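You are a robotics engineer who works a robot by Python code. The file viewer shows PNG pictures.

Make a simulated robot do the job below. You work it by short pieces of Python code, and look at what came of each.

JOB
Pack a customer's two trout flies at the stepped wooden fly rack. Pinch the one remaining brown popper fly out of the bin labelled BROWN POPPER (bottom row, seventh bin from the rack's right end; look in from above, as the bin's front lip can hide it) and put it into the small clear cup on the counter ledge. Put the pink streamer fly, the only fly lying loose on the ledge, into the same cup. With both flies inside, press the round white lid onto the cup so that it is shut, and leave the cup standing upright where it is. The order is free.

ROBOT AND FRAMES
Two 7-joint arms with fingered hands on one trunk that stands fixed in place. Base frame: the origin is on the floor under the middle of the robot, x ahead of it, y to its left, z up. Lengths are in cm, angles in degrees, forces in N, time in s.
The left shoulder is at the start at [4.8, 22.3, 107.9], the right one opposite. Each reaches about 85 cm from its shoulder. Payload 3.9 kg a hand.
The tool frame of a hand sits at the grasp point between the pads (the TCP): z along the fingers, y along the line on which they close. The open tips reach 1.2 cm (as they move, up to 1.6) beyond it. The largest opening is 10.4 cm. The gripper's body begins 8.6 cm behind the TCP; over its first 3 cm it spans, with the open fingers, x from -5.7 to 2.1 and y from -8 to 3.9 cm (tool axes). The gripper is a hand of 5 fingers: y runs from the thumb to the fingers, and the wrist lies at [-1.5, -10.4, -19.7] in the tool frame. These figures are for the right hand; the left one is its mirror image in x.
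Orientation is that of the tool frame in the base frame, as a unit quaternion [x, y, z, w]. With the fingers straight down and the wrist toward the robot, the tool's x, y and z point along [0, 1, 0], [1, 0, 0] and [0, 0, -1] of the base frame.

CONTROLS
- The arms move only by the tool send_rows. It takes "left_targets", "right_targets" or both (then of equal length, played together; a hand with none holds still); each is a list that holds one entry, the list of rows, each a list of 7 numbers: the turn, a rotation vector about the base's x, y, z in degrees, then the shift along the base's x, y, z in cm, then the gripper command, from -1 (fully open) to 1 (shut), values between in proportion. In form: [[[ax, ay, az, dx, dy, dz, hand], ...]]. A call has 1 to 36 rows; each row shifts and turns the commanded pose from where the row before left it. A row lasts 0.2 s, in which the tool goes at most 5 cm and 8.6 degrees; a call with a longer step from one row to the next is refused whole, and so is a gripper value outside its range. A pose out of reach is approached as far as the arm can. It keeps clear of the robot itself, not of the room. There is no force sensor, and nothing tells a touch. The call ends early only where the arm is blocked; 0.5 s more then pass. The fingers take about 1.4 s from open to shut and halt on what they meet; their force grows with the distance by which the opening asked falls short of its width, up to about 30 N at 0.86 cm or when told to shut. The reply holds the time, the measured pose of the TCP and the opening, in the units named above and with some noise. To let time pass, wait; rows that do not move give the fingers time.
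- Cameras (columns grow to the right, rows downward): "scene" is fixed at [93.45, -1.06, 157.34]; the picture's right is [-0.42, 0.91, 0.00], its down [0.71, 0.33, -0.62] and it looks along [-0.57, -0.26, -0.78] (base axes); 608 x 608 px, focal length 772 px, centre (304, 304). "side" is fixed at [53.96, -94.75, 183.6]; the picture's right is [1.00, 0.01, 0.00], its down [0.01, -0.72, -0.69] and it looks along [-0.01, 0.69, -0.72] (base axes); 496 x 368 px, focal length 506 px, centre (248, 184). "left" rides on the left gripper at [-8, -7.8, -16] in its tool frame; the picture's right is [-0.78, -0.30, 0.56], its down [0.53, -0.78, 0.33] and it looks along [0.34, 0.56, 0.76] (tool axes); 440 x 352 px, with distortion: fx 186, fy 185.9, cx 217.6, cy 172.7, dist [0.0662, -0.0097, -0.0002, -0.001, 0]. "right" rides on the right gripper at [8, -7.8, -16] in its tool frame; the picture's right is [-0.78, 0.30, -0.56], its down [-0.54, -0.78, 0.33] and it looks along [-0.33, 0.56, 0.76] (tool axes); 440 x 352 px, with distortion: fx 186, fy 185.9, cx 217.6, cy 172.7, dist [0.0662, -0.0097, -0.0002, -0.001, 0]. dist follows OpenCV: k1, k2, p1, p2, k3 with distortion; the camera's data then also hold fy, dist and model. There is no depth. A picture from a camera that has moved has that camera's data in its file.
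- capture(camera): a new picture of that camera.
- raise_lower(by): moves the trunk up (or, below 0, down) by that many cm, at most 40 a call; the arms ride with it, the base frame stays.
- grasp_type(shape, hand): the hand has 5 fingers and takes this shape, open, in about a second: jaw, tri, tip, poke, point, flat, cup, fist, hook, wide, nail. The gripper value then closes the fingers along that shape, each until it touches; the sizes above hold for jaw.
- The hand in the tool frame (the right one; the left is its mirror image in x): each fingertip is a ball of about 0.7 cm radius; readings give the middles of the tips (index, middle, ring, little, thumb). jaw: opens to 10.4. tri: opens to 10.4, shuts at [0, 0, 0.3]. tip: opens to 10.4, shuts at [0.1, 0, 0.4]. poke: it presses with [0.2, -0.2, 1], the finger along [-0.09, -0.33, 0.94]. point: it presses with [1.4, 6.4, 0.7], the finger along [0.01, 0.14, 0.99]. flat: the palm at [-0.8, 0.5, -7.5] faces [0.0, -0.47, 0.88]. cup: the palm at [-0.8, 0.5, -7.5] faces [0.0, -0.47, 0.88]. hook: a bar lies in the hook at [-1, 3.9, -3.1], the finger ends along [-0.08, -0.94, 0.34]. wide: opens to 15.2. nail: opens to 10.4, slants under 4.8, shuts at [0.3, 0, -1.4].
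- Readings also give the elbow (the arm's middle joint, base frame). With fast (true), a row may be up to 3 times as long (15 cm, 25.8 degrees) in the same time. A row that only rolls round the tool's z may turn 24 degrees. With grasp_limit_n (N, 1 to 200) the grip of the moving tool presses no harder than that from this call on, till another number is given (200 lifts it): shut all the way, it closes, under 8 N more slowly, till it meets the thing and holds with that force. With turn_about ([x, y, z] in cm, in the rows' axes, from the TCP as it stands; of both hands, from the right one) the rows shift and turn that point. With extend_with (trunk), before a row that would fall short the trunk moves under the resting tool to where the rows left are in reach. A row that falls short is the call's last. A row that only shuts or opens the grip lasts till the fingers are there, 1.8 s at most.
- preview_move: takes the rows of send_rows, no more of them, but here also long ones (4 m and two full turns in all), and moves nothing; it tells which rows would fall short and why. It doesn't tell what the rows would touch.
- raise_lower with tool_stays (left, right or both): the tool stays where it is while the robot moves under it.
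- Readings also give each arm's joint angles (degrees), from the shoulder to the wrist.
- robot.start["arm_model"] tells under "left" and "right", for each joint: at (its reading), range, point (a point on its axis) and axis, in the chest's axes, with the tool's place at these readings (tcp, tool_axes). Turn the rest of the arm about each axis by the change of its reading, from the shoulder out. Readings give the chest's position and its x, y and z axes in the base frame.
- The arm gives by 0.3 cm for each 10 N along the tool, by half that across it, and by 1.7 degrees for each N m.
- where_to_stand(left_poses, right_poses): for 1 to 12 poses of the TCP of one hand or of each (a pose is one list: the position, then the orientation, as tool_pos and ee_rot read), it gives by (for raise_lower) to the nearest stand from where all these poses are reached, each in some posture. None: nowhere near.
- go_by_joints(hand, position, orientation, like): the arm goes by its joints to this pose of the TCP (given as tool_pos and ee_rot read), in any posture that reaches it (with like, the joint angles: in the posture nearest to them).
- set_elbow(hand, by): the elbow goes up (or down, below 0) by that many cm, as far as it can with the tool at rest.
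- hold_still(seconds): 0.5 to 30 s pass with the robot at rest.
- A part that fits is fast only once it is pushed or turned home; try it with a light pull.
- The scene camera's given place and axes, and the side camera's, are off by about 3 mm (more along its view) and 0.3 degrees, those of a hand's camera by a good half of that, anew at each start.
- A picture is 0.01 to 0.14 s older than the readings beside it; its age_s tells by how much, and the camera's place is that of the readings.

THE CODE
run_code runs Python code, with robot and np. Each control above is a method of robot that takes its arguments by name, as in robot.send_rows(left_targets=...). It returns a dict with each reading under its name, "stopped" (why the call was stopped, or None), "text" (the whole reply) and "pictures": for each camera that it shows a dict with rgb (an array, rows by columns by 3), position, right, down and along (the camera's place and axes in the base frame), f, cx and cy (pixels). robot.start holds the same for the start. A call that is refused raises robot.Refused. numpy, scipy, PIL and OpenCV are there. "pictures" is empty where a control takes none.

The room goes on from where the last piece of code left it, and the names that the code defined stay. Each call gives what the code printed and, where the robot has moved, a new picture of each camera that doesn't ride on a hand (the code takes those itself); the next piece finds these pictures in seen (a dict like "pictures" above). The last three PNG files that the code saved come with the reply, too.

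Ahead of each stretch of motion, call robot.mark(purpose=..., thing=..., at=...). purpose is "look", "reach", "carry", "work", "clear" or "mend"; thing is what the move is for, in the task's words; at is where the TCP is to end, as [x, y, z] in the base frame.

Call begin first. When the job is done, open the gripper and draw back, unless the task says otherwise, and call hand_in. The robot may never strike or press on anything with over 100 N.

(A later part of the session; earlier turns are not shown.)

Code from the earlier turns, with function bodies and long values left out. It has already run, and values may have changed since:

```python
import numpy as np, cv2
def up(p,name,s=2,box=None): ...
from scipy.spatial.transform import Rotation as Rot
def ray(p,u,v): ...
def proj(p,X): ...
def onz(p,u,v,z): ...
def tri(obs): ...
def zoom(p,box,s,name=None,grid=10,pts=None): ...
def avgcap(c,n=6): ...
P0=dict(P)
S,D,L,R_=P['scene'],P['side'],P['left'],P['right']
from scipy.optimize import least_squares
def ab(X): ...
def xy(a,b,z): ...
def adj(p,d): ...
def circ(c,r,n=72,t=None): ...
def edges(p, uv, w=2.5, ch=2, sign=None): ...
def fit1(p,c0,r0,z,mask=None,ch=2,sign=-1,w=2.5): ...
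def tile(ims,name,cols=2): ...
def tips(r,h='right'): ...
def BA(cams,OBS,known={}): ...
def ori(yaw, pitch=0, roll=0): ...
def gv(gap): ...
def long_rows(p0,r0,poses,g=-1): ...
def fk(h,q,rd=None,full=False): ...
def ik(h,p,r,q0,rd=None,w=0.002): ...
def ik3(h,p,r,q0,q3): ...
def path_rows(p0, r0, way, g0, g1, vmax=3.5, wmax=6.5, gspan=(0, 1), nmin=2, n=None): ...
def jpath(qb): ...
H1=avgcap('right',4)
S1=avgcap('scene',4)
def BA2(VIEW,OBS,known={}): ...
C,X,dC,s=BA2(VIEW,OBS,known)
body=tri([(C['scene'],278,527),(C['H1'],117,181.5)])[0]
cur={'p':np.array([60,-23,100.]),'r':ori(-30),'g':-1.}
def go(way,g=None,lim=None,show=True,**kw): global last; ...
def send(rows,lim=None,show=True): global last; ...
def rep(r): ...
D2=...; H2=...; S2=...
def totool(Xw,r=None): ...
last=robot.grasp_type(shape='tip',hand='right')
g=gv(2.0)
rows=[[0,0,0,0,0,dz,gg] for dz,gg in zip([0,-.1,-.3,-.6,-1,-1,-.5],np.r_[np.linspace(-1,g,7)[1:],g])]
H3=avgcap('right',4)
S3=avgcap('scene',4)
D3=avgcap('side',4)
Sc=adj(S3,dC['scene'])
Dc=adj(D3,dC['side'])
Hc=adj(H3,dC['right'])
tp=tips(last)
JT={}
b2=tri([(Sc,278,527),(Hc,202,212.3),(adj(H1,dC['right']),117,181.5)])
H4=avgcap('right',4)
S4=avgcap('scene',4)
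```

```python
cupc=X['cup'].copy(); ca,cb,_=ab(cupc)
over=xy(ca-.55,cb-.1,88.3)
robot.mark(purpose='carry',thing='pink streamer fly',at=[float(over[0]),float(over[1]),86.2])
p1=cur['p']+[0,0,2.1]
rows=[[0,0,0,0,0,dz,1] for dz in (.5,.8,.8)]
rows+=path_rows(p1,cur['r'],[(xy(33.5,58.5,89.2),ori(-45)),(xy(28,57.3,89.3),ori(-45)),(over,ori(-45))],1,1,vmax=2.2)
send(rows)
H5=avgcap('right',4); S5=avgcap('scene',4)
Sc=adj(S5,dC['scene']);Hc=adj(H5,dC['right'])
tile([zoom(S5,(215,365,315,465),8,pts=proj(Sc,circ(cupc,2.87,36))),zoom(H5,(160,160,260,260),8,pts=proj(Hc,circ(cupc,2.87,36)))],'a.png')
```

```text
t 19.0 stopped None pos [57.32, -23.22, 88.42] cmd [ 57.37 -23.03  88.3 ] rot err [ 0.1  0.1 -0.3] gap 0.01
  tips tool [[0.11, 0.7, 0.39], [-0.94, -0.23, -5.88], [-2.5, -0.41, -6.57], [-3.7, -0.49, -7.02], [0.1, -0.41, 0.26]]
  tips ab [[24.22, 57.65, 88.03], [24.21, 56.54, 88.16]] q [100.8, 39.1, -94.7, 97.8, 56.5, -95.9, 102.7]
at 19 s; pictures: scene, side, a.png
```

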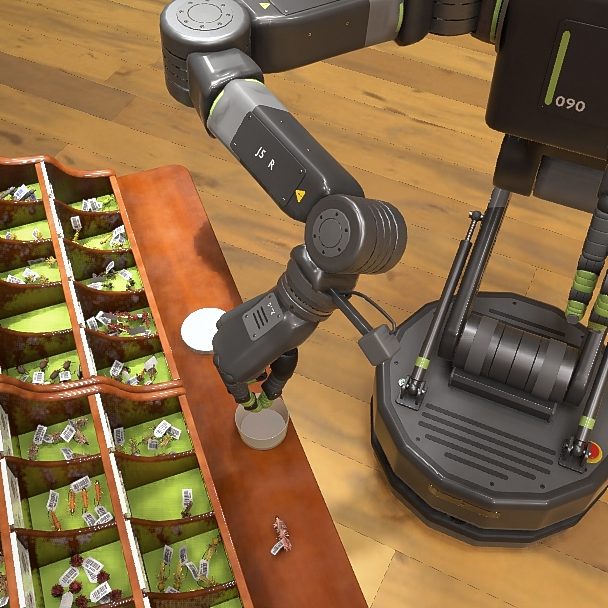

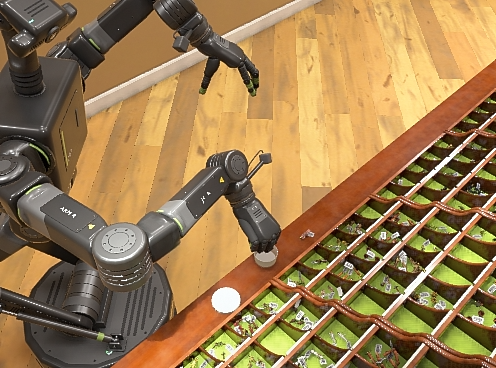

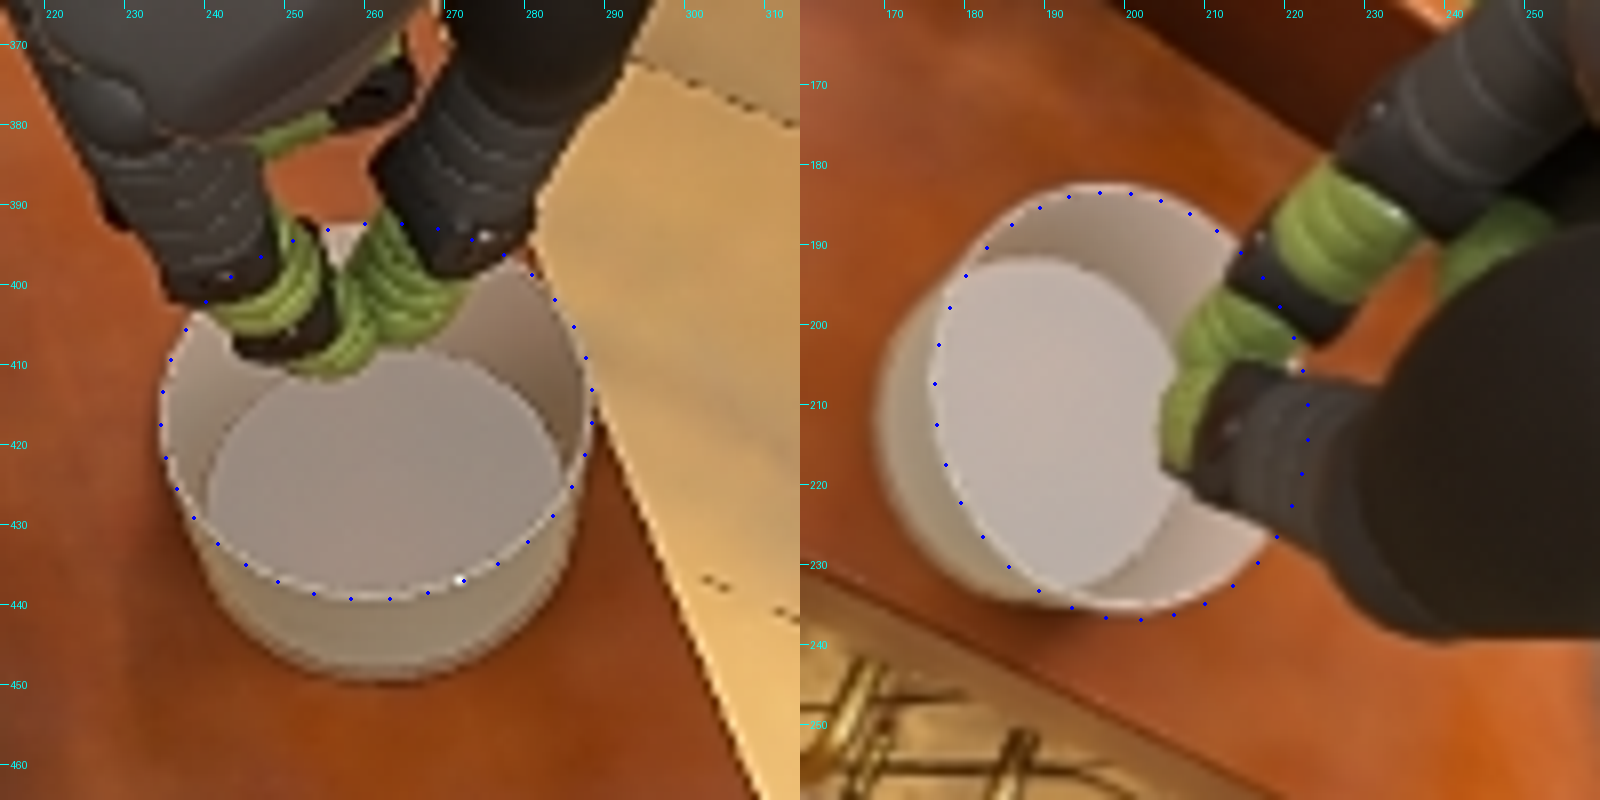

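```python
Dc=adj(avgcap('side',4),dC['side'])
S4c=adj(S4,dC['scene']);H4c=adj(H4,dC['right']);H3c=adj(H3,dC['right']);H1c=adj(H1,dC['right']);H2c=adj(H2,dC['right'])
for nm,o in {'itip':[(S4c,266.5,530.5),(H4c,215.5,198)],'ttip':[(S4c,288.7,523.3),(H4c,209.5,218)],'body':[(S4c,277.5,527),(H4c,211,207)],'tailend':[(S4c,286,547),(H4c,194,199)],'tagend':[(S4c,269.5,552),(H4c,198,187)]}.items():
    Xk,e=tri(o); print(nm,e,ab(Xk).round(2))
# cup bottom edge, outer
def bottomfit(views,c,r,zs,rs):
    E=[]
    for p,ch in views:
        uv=proj(p,circ([c[0],c[1],83.7],r)); e,stg=edges(p,uv,w=2.0,ch=2,sign=-1)
        t=np.linspace(0,2*np.pi,72,endpoint=False); dirc=np.arctan2(p['position'][1]-c[1],p['position'][0]-c[0])
        ok=np.cos(t-dirc)>.5; E.append((p,e[ok]))
    def f(q):
        return np.concatenate([np.hypot(*(np.array([onz(p,u,v,q[0]) for u,v in e])[:,:2]-c[:2]).T)-q[1] for p,e in E])
    s=least_squares(f,[83.7,r],loss='cauchy',f_scale=.05); return s.x.round(2),np.median(abs(s.fun)).round(3)
print('cup bottom',bottomfit([(C['scene'],2),(C['side'],2),(C['right'],2),(C['left'],2),(H1c,2)],cupc,2.6,0,0))
# ledge's front edge: line seen by the scene camera and by hand cameras
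for z in [83.3,83.5,83.7,83.9]:
    print(z,'scene',[ab(onz(C['scene'],u,v,z))[1].round(2) for u,v in [(237.5,290),(307,460),(330.5,520.5)]],'H3',[ab(onz(H3c,u,v,z))[1].round(2) for u,v in [(160,254.5),(215,279)]],'lipfoot H3',[ab(onz(H3c,u,v,z))[1].round(2) for u,v in [(160,143),(217,181)]],'H1',ab(onz(H1c,176.5,199.5,z))[1].round(2))
tile([zoom(S5,(255,505,305,565),14,grid=5),zoom(H5,(60,90,150,180),9)],'a.png')
```

```text
itip [0.05, 0.05] [36.35 60.34 84.6 ]
ttip [0.03, 0.03] [36.36 58.04 84.67]
body [0.09, 0.09] [36.41 59.21 84.54]
tailend [0.03, 0.03] [38.5  59.06 84.41]
tagend [0.13, 0.13] [38.37 60.7  84.01]
cup bottom (array([83.79,  2.55]), np.float64(0.036))
83.3 scene [np.float64(53.67), np.float64(53.69), np.float64(53.81)] H3 [np.float64(53.8), np.float64(53.82)] lipfoot H3 [np.float64(64.31), np.float64(64.32)] H1 64.22
83.5 scene [np.float64(53.7), np.float64(53.73), np.float64(53.85)] H3 [np.float64(53.78), np.float64(53.79)] lipfoot H3 [np.float64(64.17), np.float64(64.19)] H1 64.12
83.7 scene [np.float64(53.74), np.float64(53.76), np.float64(53.88)] H3 [np.float64(53.76), np.float64(53.77)] lipfoot H3 [np.float64(64.04), np.float64(64.06)] H1 64.03
83.9 scene [np.float64(53.77), np.float64(53.8), np.float64(53.92)] H3 [np.float64(53.73), np.float64(53.75)] lipfoot H3 [np.float64(63.91), np.float64(63.92)] H1 63.94
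at 19 s; pictures: a.png
```

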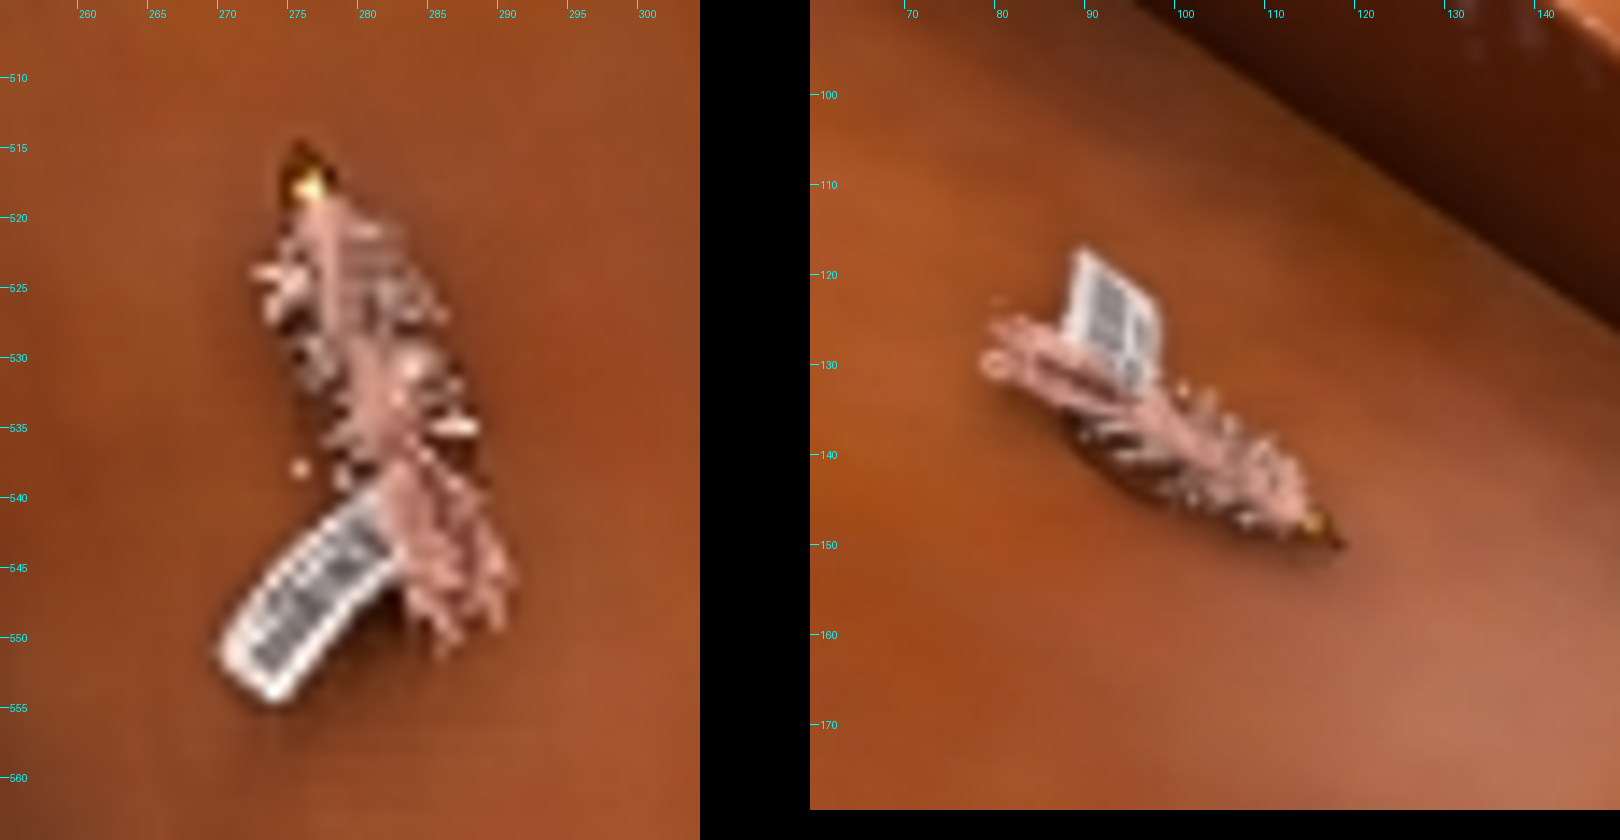

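```python
head=tri([(Sc,276.5,518),(Hc,115.3,147.7)]); tb=tri([(Sc,283,537.5),(Hc,96,134.5)]); print(head,ab(head[0]),tb,ab(tb[0]))
mid=ab(head[0])*.42+ab(tb[0])*.58; print(mid)
pk=xy(mid[0]-.05,mid[1]-.08,84.52)
robot.mark(purpose='mend',thing='pink streamer fly',at=[float(v) for v in pk])
Rp=ori(-45,-2.5)
go([(xy(29,57.8,89),ori(-45,-1)),(pk+[-.3,-.3,3.0],Rp),(pk+[0,0,1.6],Rp)],g=gv(1.9),vmax=2.5,gspan=(0,.5),show=False) if False else None
rows=path_rows(cur['p'],cur['r'],[(xy(29,57.8,89),ori(-45,-1)),(pk+[-.5,-.5,3.2],Rp),(pk+[0,0,1.2],Rp)],1,gv(1.9),vmax=2.3,gspan=(0,.5))
rows+=[[0,0,0,0,0,dz,gv(1.9)] for dz in (-.5,-.4,-.3)]
send(rows)
H6=avgcap('right',4); S6=avgcap('scene',4)
tile([zoom(S6,(230,480,330,570),8),zoom(H6,(170,160,260,250),8)],'a.png')
```

```text
(array([ 66.68, -16.68,  84.4 ]), [0.03, 0.03]) [35.35533906 58.94442128 84.4       ] (array([ 68.22, -15.3 ,  84.4 ]), [0.05, 0.05]) [37.42009086 59.05755836 84.4       ]
[36.5528951  59.01004079 84.4       ]
t 21.5 stopped None pos [67.56, -15.69, 84.78] cmd [ 67.48 -15.86  84.52] rot err [ 0.1  0.2 -0.2] gap 1.95
  tips tool [[0.04, 1.76, 0.45], [-0.74, -0.31, -4.7], [-2.48, -0.66, -5.67], [-3.57, -0.77, -6.24], [0.01, -1.76, 0.28]]
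  tips ab [[36.71, 60.64, 84.4], [36.69, 57.12, 84.43]] q [96.8, 16.4, -97.3, 64.2, 53.4, -86.3, 96.5]
at 22 s; pictures: scene, side, a.png
```

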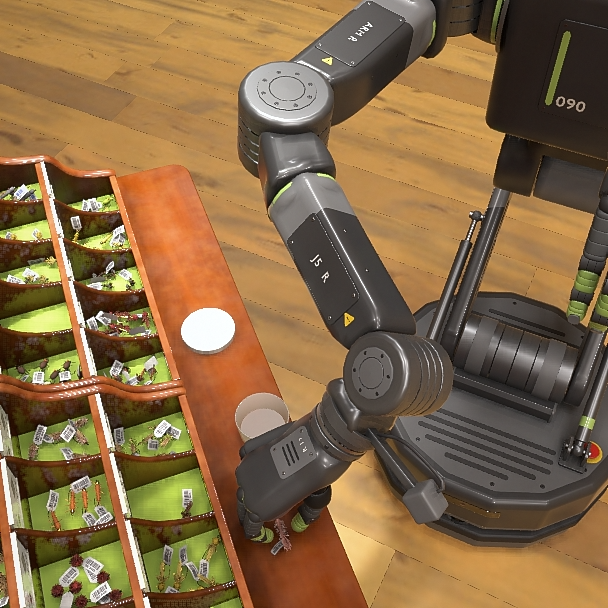

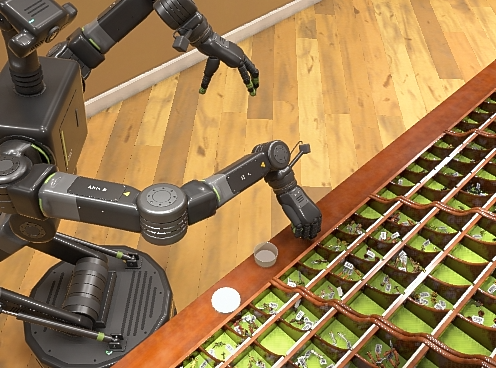

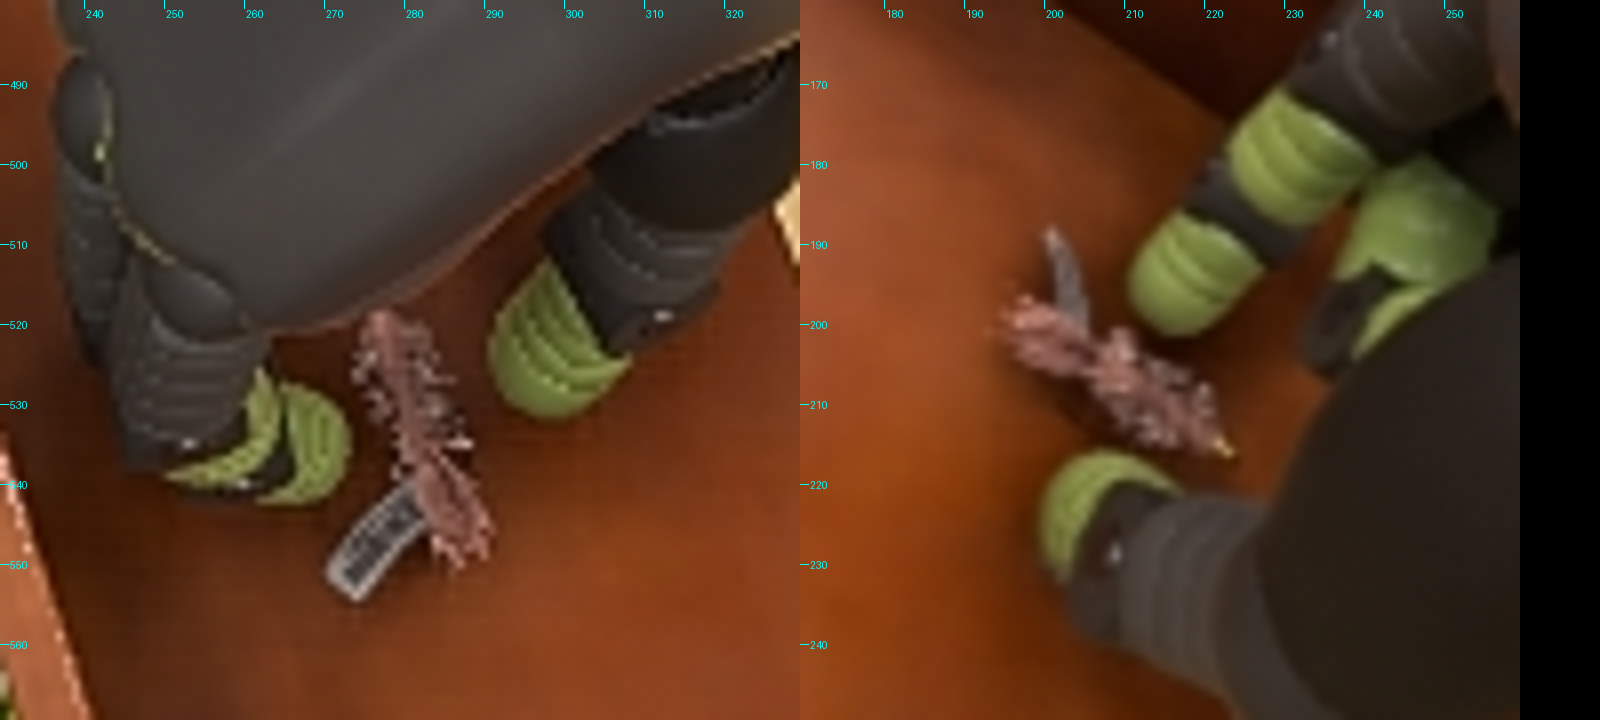

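```python
send([[0,0,0,0,0,.33,gv(1.5)],[0,0,0,0,0,0,1],[0,0,0,0,0,0,1],[0,0,0,0,0,0,1]],lim=12)
H7=avgcap('right',4); S7=avgcap('scene',4)
r=robot.capture(camera='right'); print(r['text'][:1500])
tile([zoom(S7,(240,495,320,565),10),zoom(H7,(180,175,240,235),12)],'a.png')
```

```text
t 23.0 stopped None pos [67.62, -15.83, 85.37] cmd [ 67.48 -15.86  84.85] rot err [ 0.2 -0.  -0.2] gap 1.11
  tips tool [[0.13, 0.52, 0.21], [-0.79, -0.32, -5.4], [-2.52, -0.64, -6.18], [-3.61, -0.68, -6.66], [0.01, -0.67, 0.16]]
  tips ab [[36.75, 59.54, 85.18], [36.63, 58.35, 85.18]] q [97.2, 16.5, -97.0, 64.2, 53.4, -86.7, 96.3]
taken
at 23 s; pictures: scene, side, a.png
```

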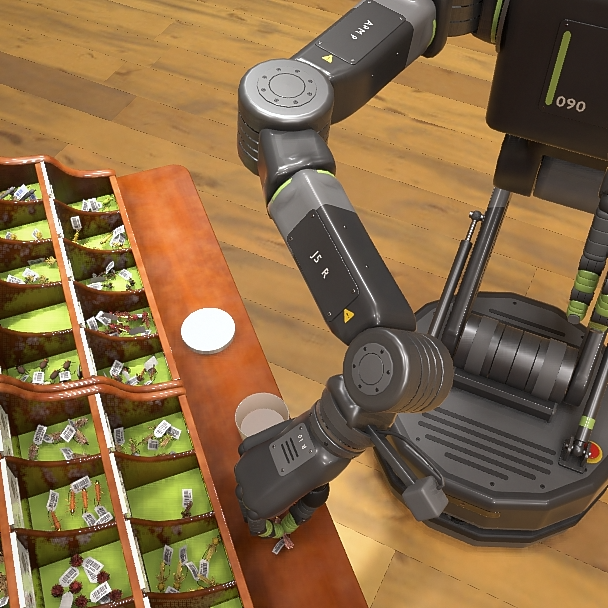

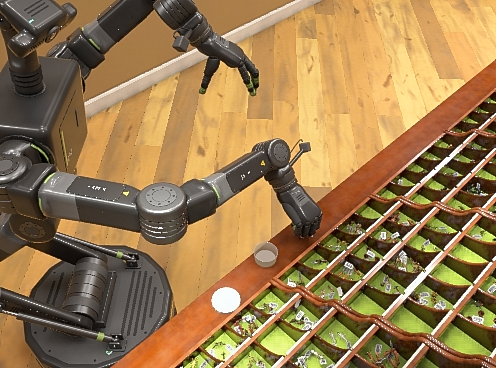

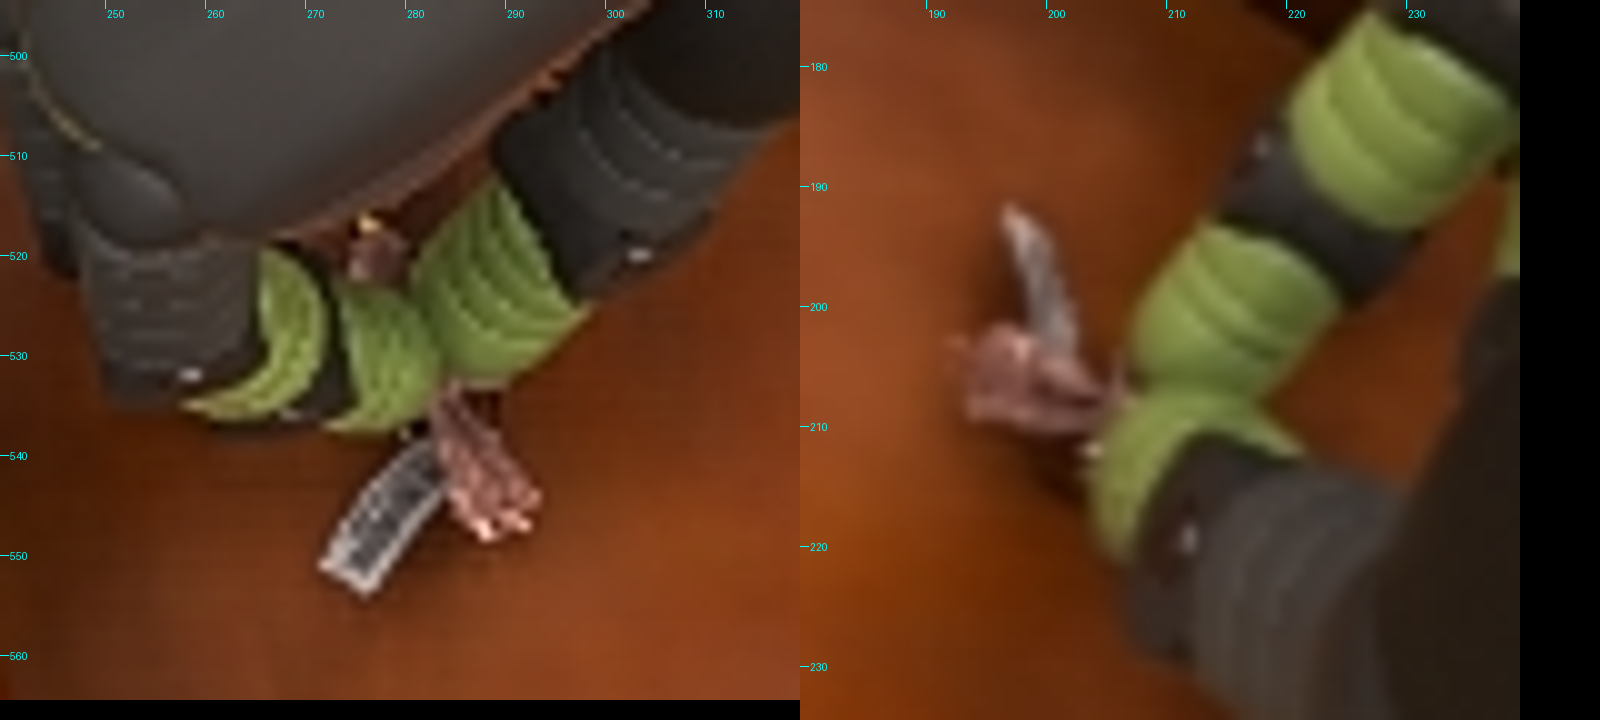

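```python
send([[0,0,0,0,0,.03,gv(1.9)],[0,0,0,0,0,0,gv(1.9)]],lim=1.5)
H8=avgcap('right',4); S8=avgcap('scene',4)
tile([zoom(S8,(240,495,320,565),10),zoom(H8,(180,175,240,235),12)],'a.png')
```

```text
t 24.2 stopped None pos [67.52, -15.85, 84.87] cmd [ 67.48 -15.86  84.88] rot err [ 0.2  0.1 -0.2] gap 2.1
  tips tool [[0.01, 1.72, 0.48], [-0.84, -0.32, -4.64], [-2.5, -0.7, -5.5], [-3.58, -0.83, -6.16], [0.04, -1.77, 0.28]]
  tips ab [[36.54, 60.69, 84.46], [36.58, 57.19, 84.52]] q [97.0, 16.6, -97.1, 64.4, 53.4, -86.6, 96.4]
at 24 s; pictures: scene, side, a.png
```

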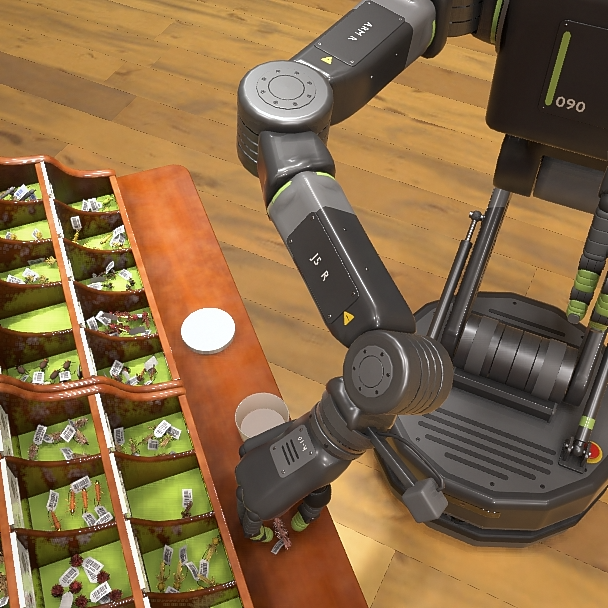

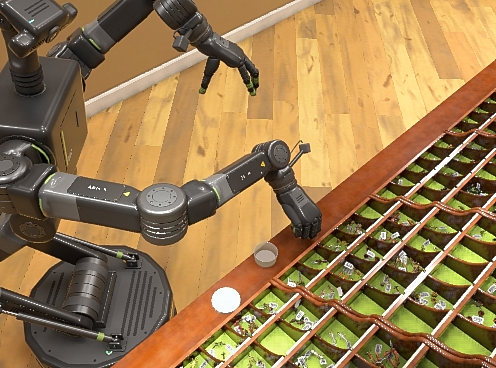

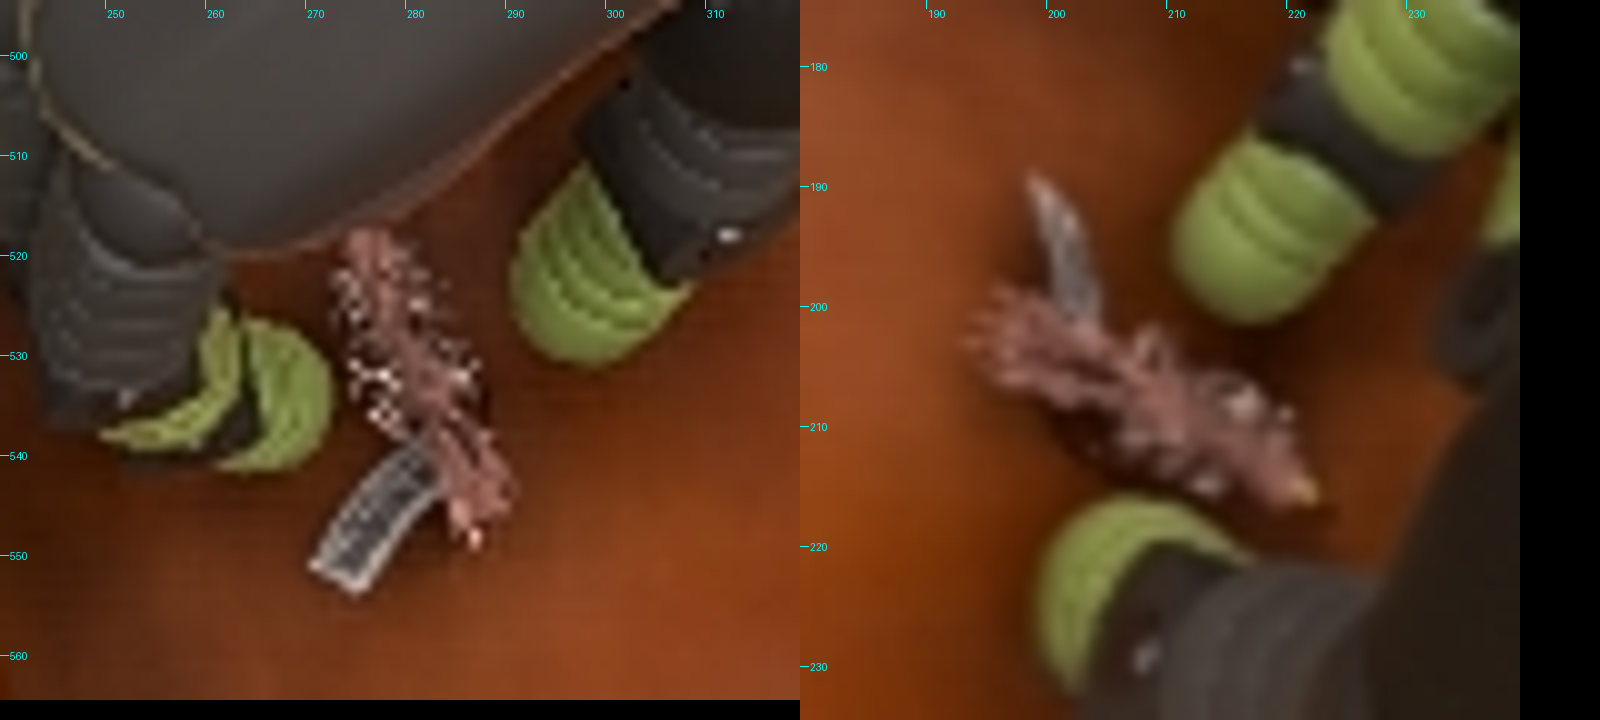

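```python
send([[0,0,0,0,0,-.05,gv(1.5)],[0,0,0,0,0,0,1]],lim=1.5)
H9=avgcap('right',4); S9=avgcap('scene',4)
tile([zoom(S9,(240,495,320,565),10),zoom(H9,(180,175,240,235),12)],'a.png')
```

```text
t 26.8 stopped None pos [67.61, -15.84, 84.97] cmd [ 67.48 -15.86  84.83] rot err [ 0.2  0.1 -0.1] gap 0.7
  tips tool [[0.09, 1.04, 0.41], [-0.93, -0.36, -5.02], [-2.5, -0.56, -5.81], [-3.7, -0.79, -6.45], [-0.07, -1.35, 0.34]]
  tips ab [[36.7, 60.06, 84.6], [36.54, 57.67, 84.58]] q [96.9, 16.7, -97.1, 64.7, 53.3, -86.6, 96.6]
at 27 s; pictures: scene, side, a.png
```

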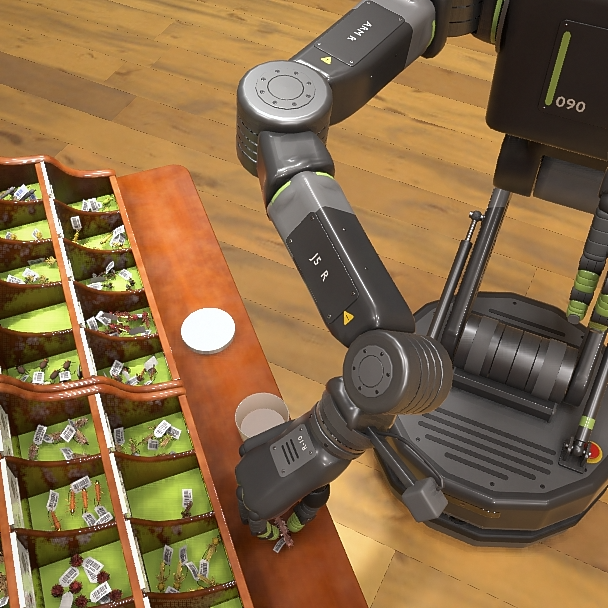

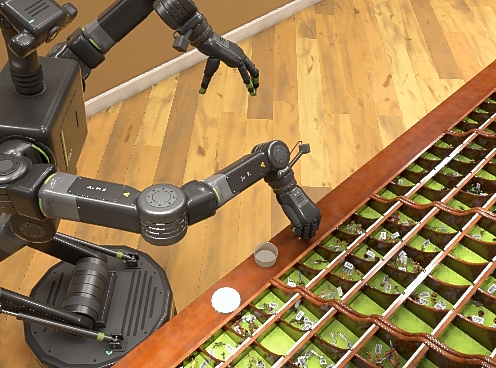

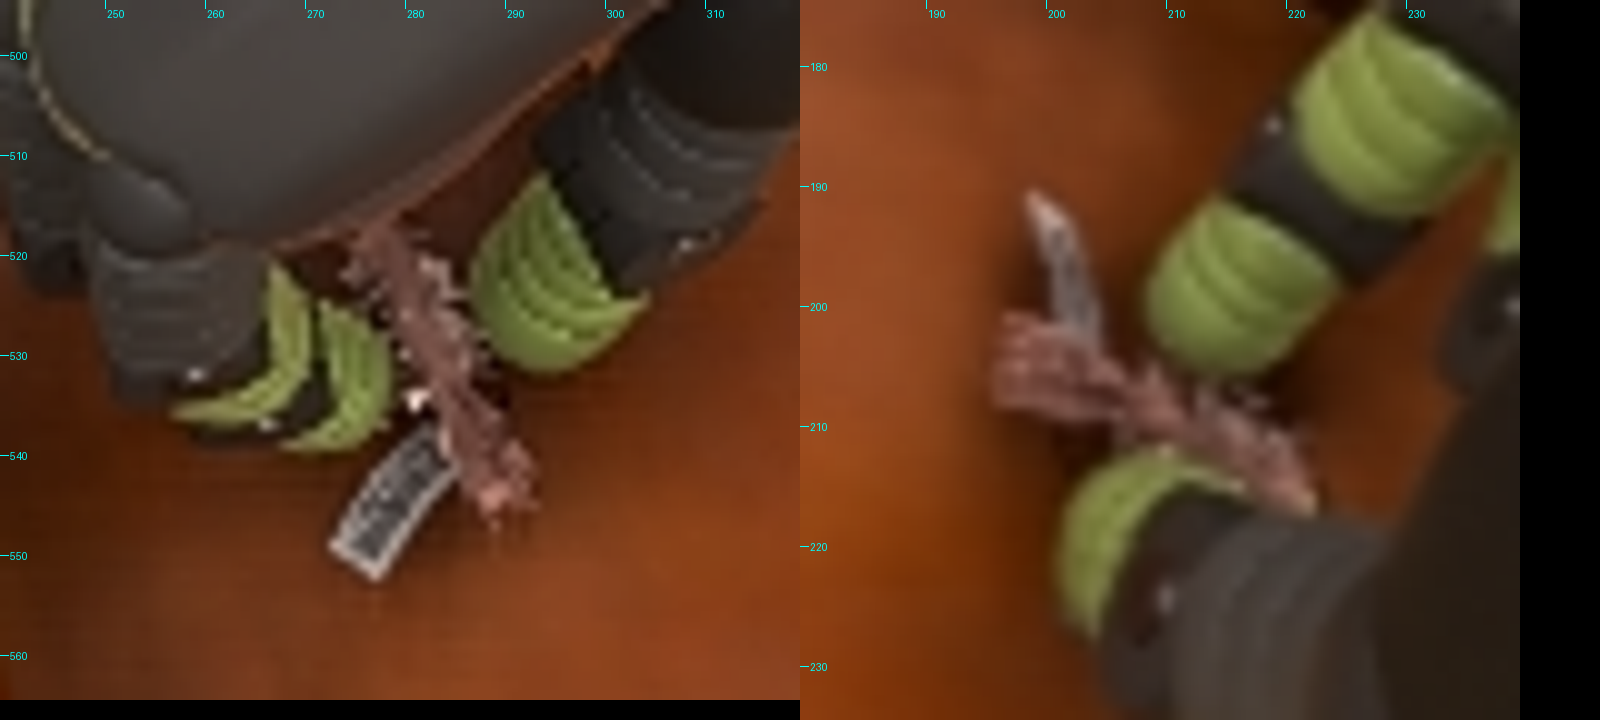

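```python
robot.mark(purpose='carry',thing='pink streamer fly',at=[float(over[0]),float(over[1]),86.2])
send([[0,0,0,0,0,dz,1] for dz in (.2,.3,.5,.5)])
H10=avgcap('right',3); S10=avgcap('scene',3)
tile([zoom(S10,(240,490,320,565),10),zoom(H10,(180,175,240,235),12)],'a.png')
```

```text
t 28.0 stopped None pos [67.57, -15.92, 86.14] cmd [ 67.48 -15.86  86.33] rot err [ 0.1  0.1 -0.2] gap 0.02
  tips tool [[0.16, 0.57, 0.33], [-0.83, -0.44, -4.75], [-2.46, -0.74, -5.48], [-3.54, -0.83, -6.16], [0.0, -0.97, 0.32]]
  tips ab [[36.68, 59.62, 85.83], [36.53, 58.08, 85.78]] q [98.0, 16.9, -96.4, 64.9, 53.8, -87.7, 95.7]
at 28 s; pictures: scene, side, a.png
```

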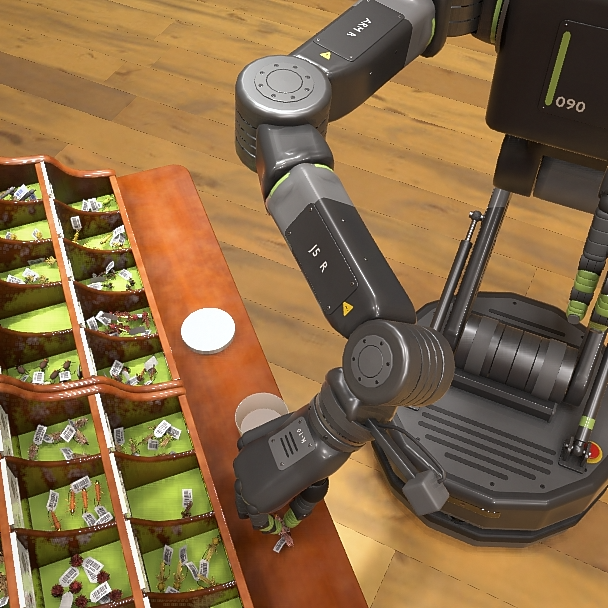

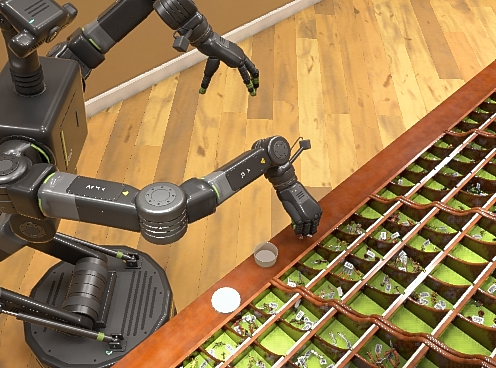

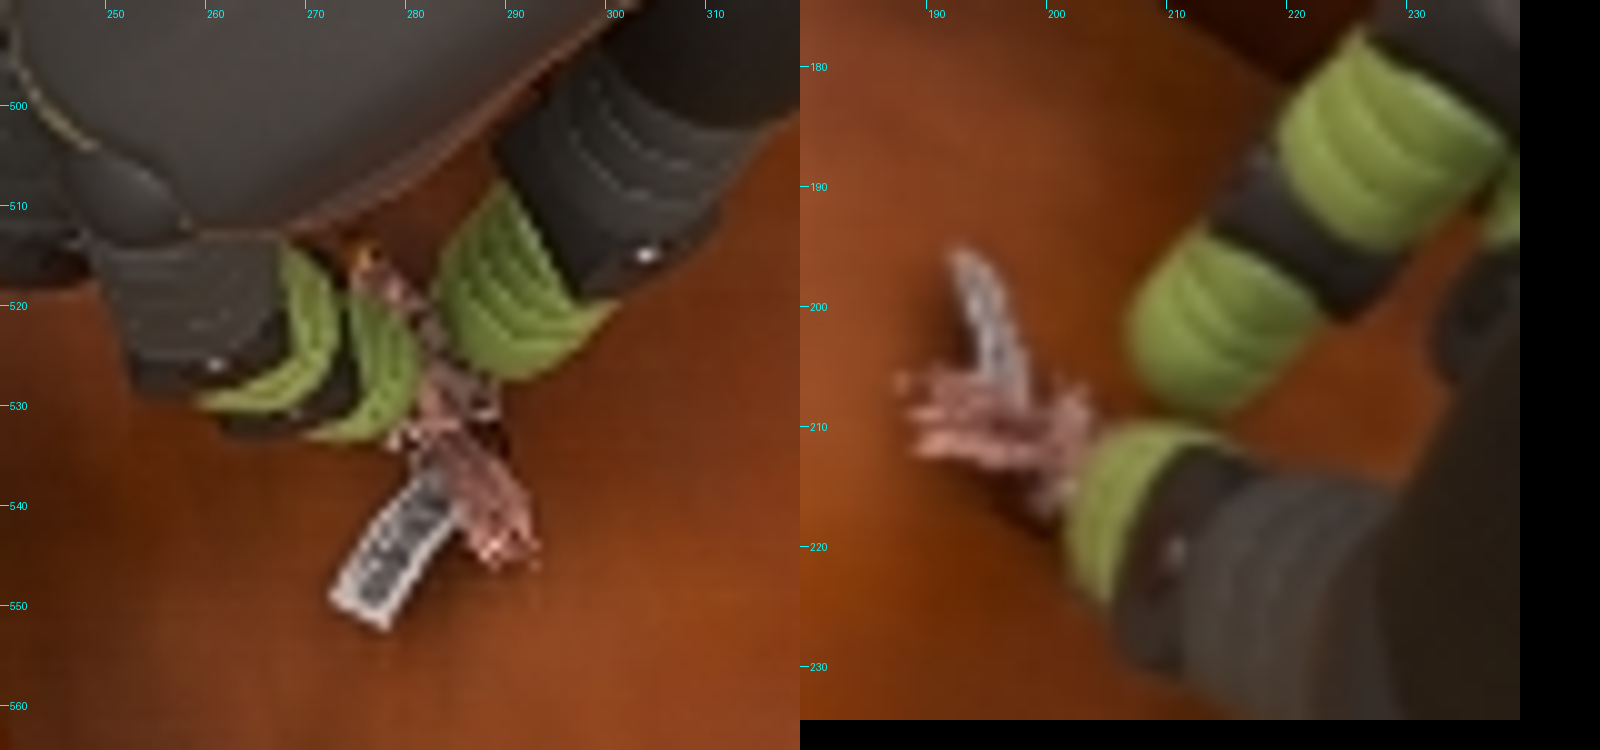

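```python
def shift(a,b,box):
    A=cv2.cvtColor(a['rgb'],cv2.COLOR_RGB2GRAY).astype(np.float32);B=cv2.cvtColor(b['rgb'],cv2.COLOR_RGB2GRAY).astype(np.float32)
    m=np.zeros(A.shape,np.uint8); m[box[1]:box[3],box[0]:box[2]]=255
    W=np.eye(2,3,dtype=np.float32)
    cc,W=cv2.findTransformECC(A,B,W,cv2.MOTION_TRANSLATION,(3,200,1e-7),m,3); return W[:,2].round(2),round(cc,3)
for nm,s_ in [('6',S6),('7',S7),('9',S9),('10',S10)]: print(nm,shift(S8,s_,(262,420,325,485)))
print('px per cm z,a,b',[(proj(C['scene'],np.array([67.,-17,97])+d)-proj(C['scene'],[67.,-17,97])).round(2) for d in ([0,0,1],xy(1,0,0),xy(0,1,0))])
for nm,h_ in [('6',H6),('7',H7),('8',H8),('9',H9),('10',H10)]: print(nm,h_['position'].round(2))
ims=[zoom(h_,(183,183,233,228),10,grid=0) for h_ in (H4,H6,H7,H8,H9,H10)]
tile(ims,'a.png',3)
ims=[zoom(h_,(258,508,308,558),10,grid=0) for h_ in (S4,S6,S7,S8,S9,S10)]
tile(ims,'b.png',3)
tile([zoom(H2,(145,65,215,135),11),zoom(H5,(125,10,235,120),7)],'c.png')
```

```text
6 (array([0.37, 1.34], dtype=float32), 0.988)
7 (array([-0.43, -1.67], dtype=float32), 0.986)
9 (array([-0.08, -0.44], dtype=float32), 0.99)
10 (array([-0.98, -7.63], dtype=float32), 0.985)
px per cm z,a,b [array([[-0.47, -5.4 ]]), array([[3.7 , 9.88]]), array([[-10.94,   3.65]])]
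6 [ 67.45  -4.14 100.46]
7 [ 67.34  -4.12 101.04]
8 [ 67.38  -4.1  100.51]
9 [ 67.27  -4.08 100.55]
10 [ 67.39  -4.23 101.93]
at 28 s; pictures: a.png, b.png, c.png
```

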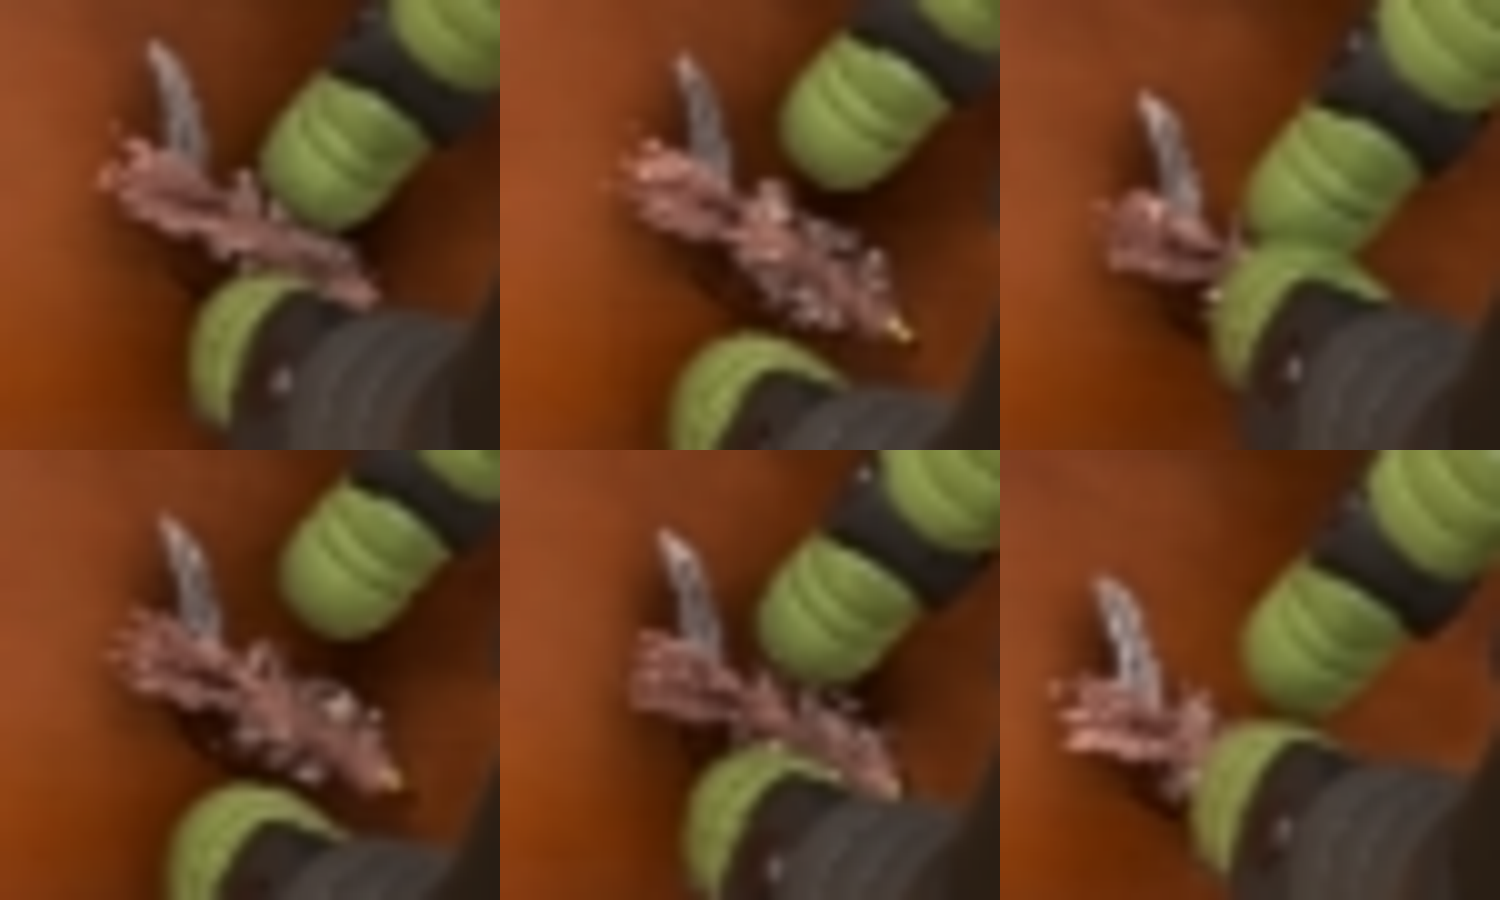

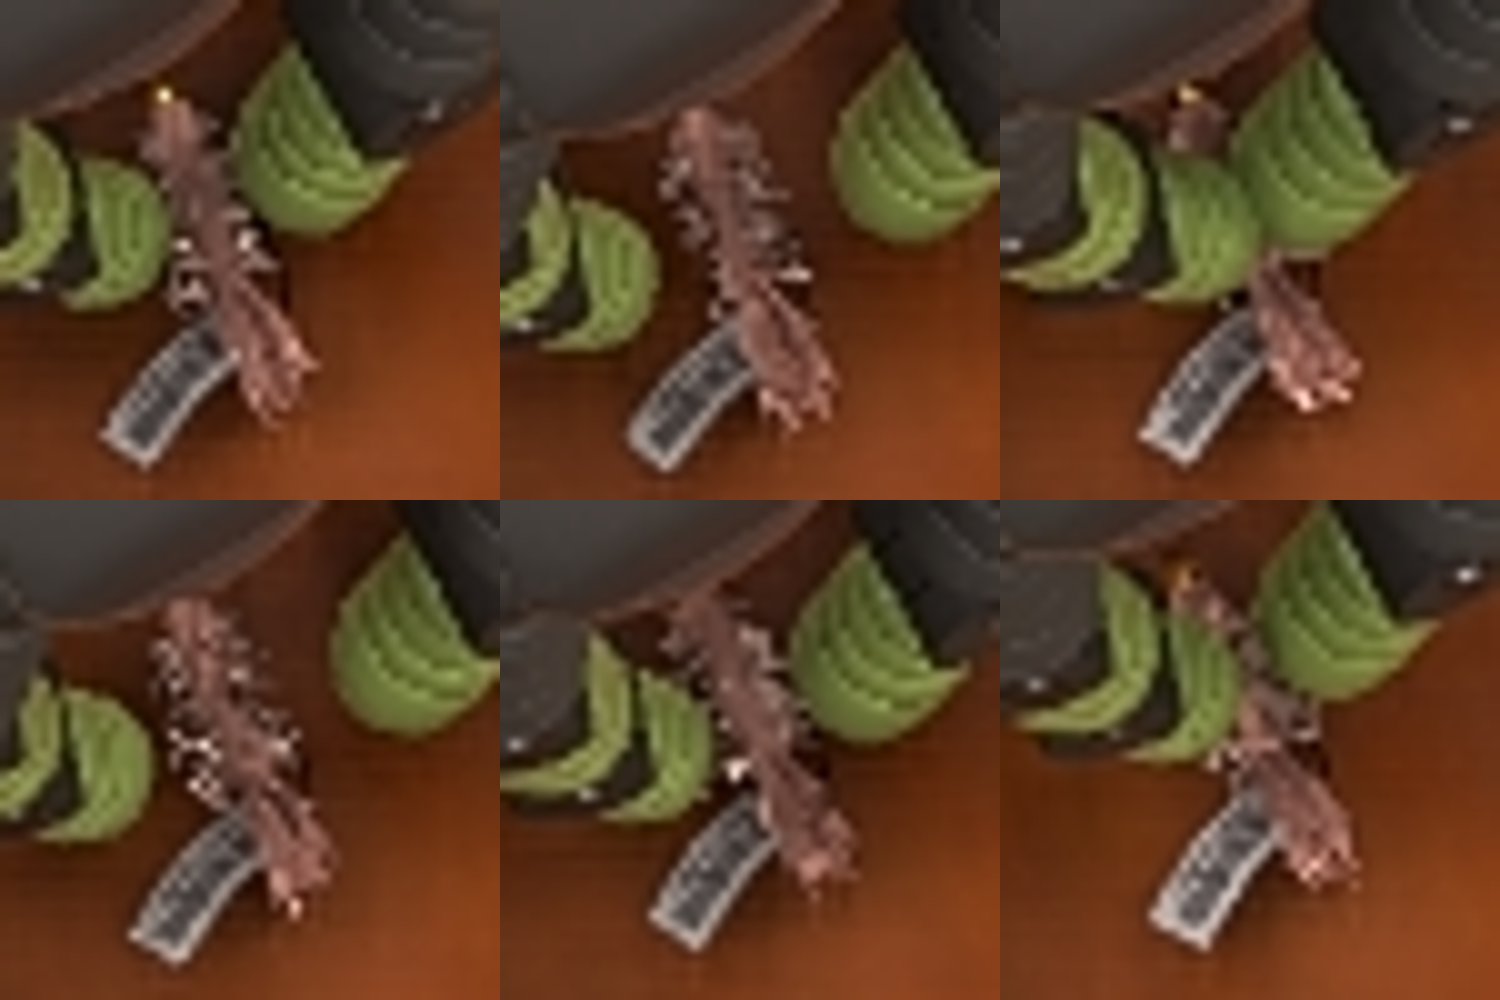

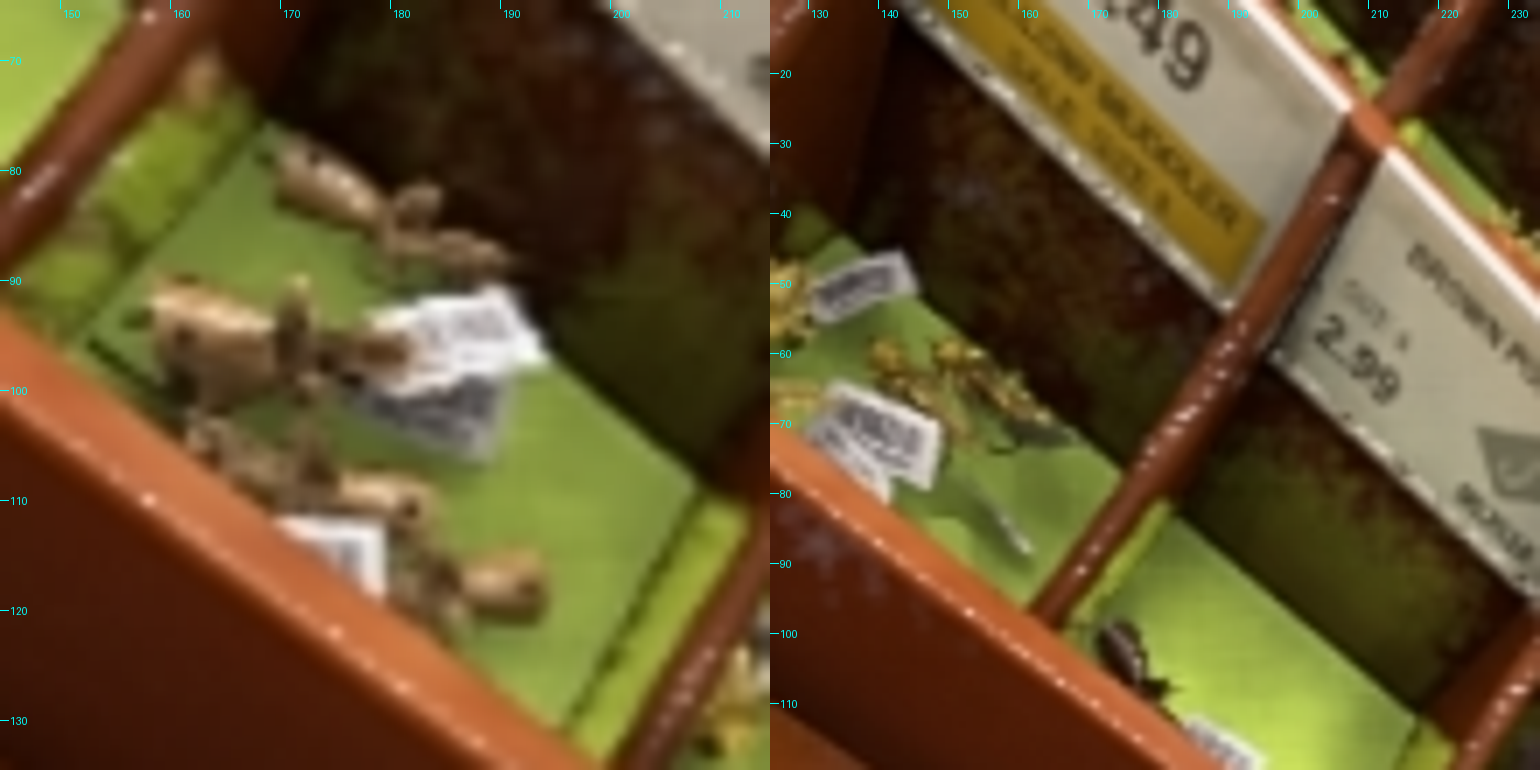

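```python
Lh=avgcap('left',6)
tile([zoom(H1,(172,255,212,295),16,grid=0),zoom(P0['right'],(175,252,215,292),16,grid=0),zoom(Lh,(220,250,260,290),16,grid=0),zoom(S,(556,290,596,330),16,grid=0),zoom(S1,(170,368,210,408),16,grid=0),zoom(S,(125,122,165,162),16,grid=0)],'a.png',3)
tile([zoom(S2,(245,490,315,540),14,grid=0),zoom(H2,(195,170,245,240),12,grid=0)],'b.png',2)
```

```text
at 28 s; pictures: a.png, b.png
```

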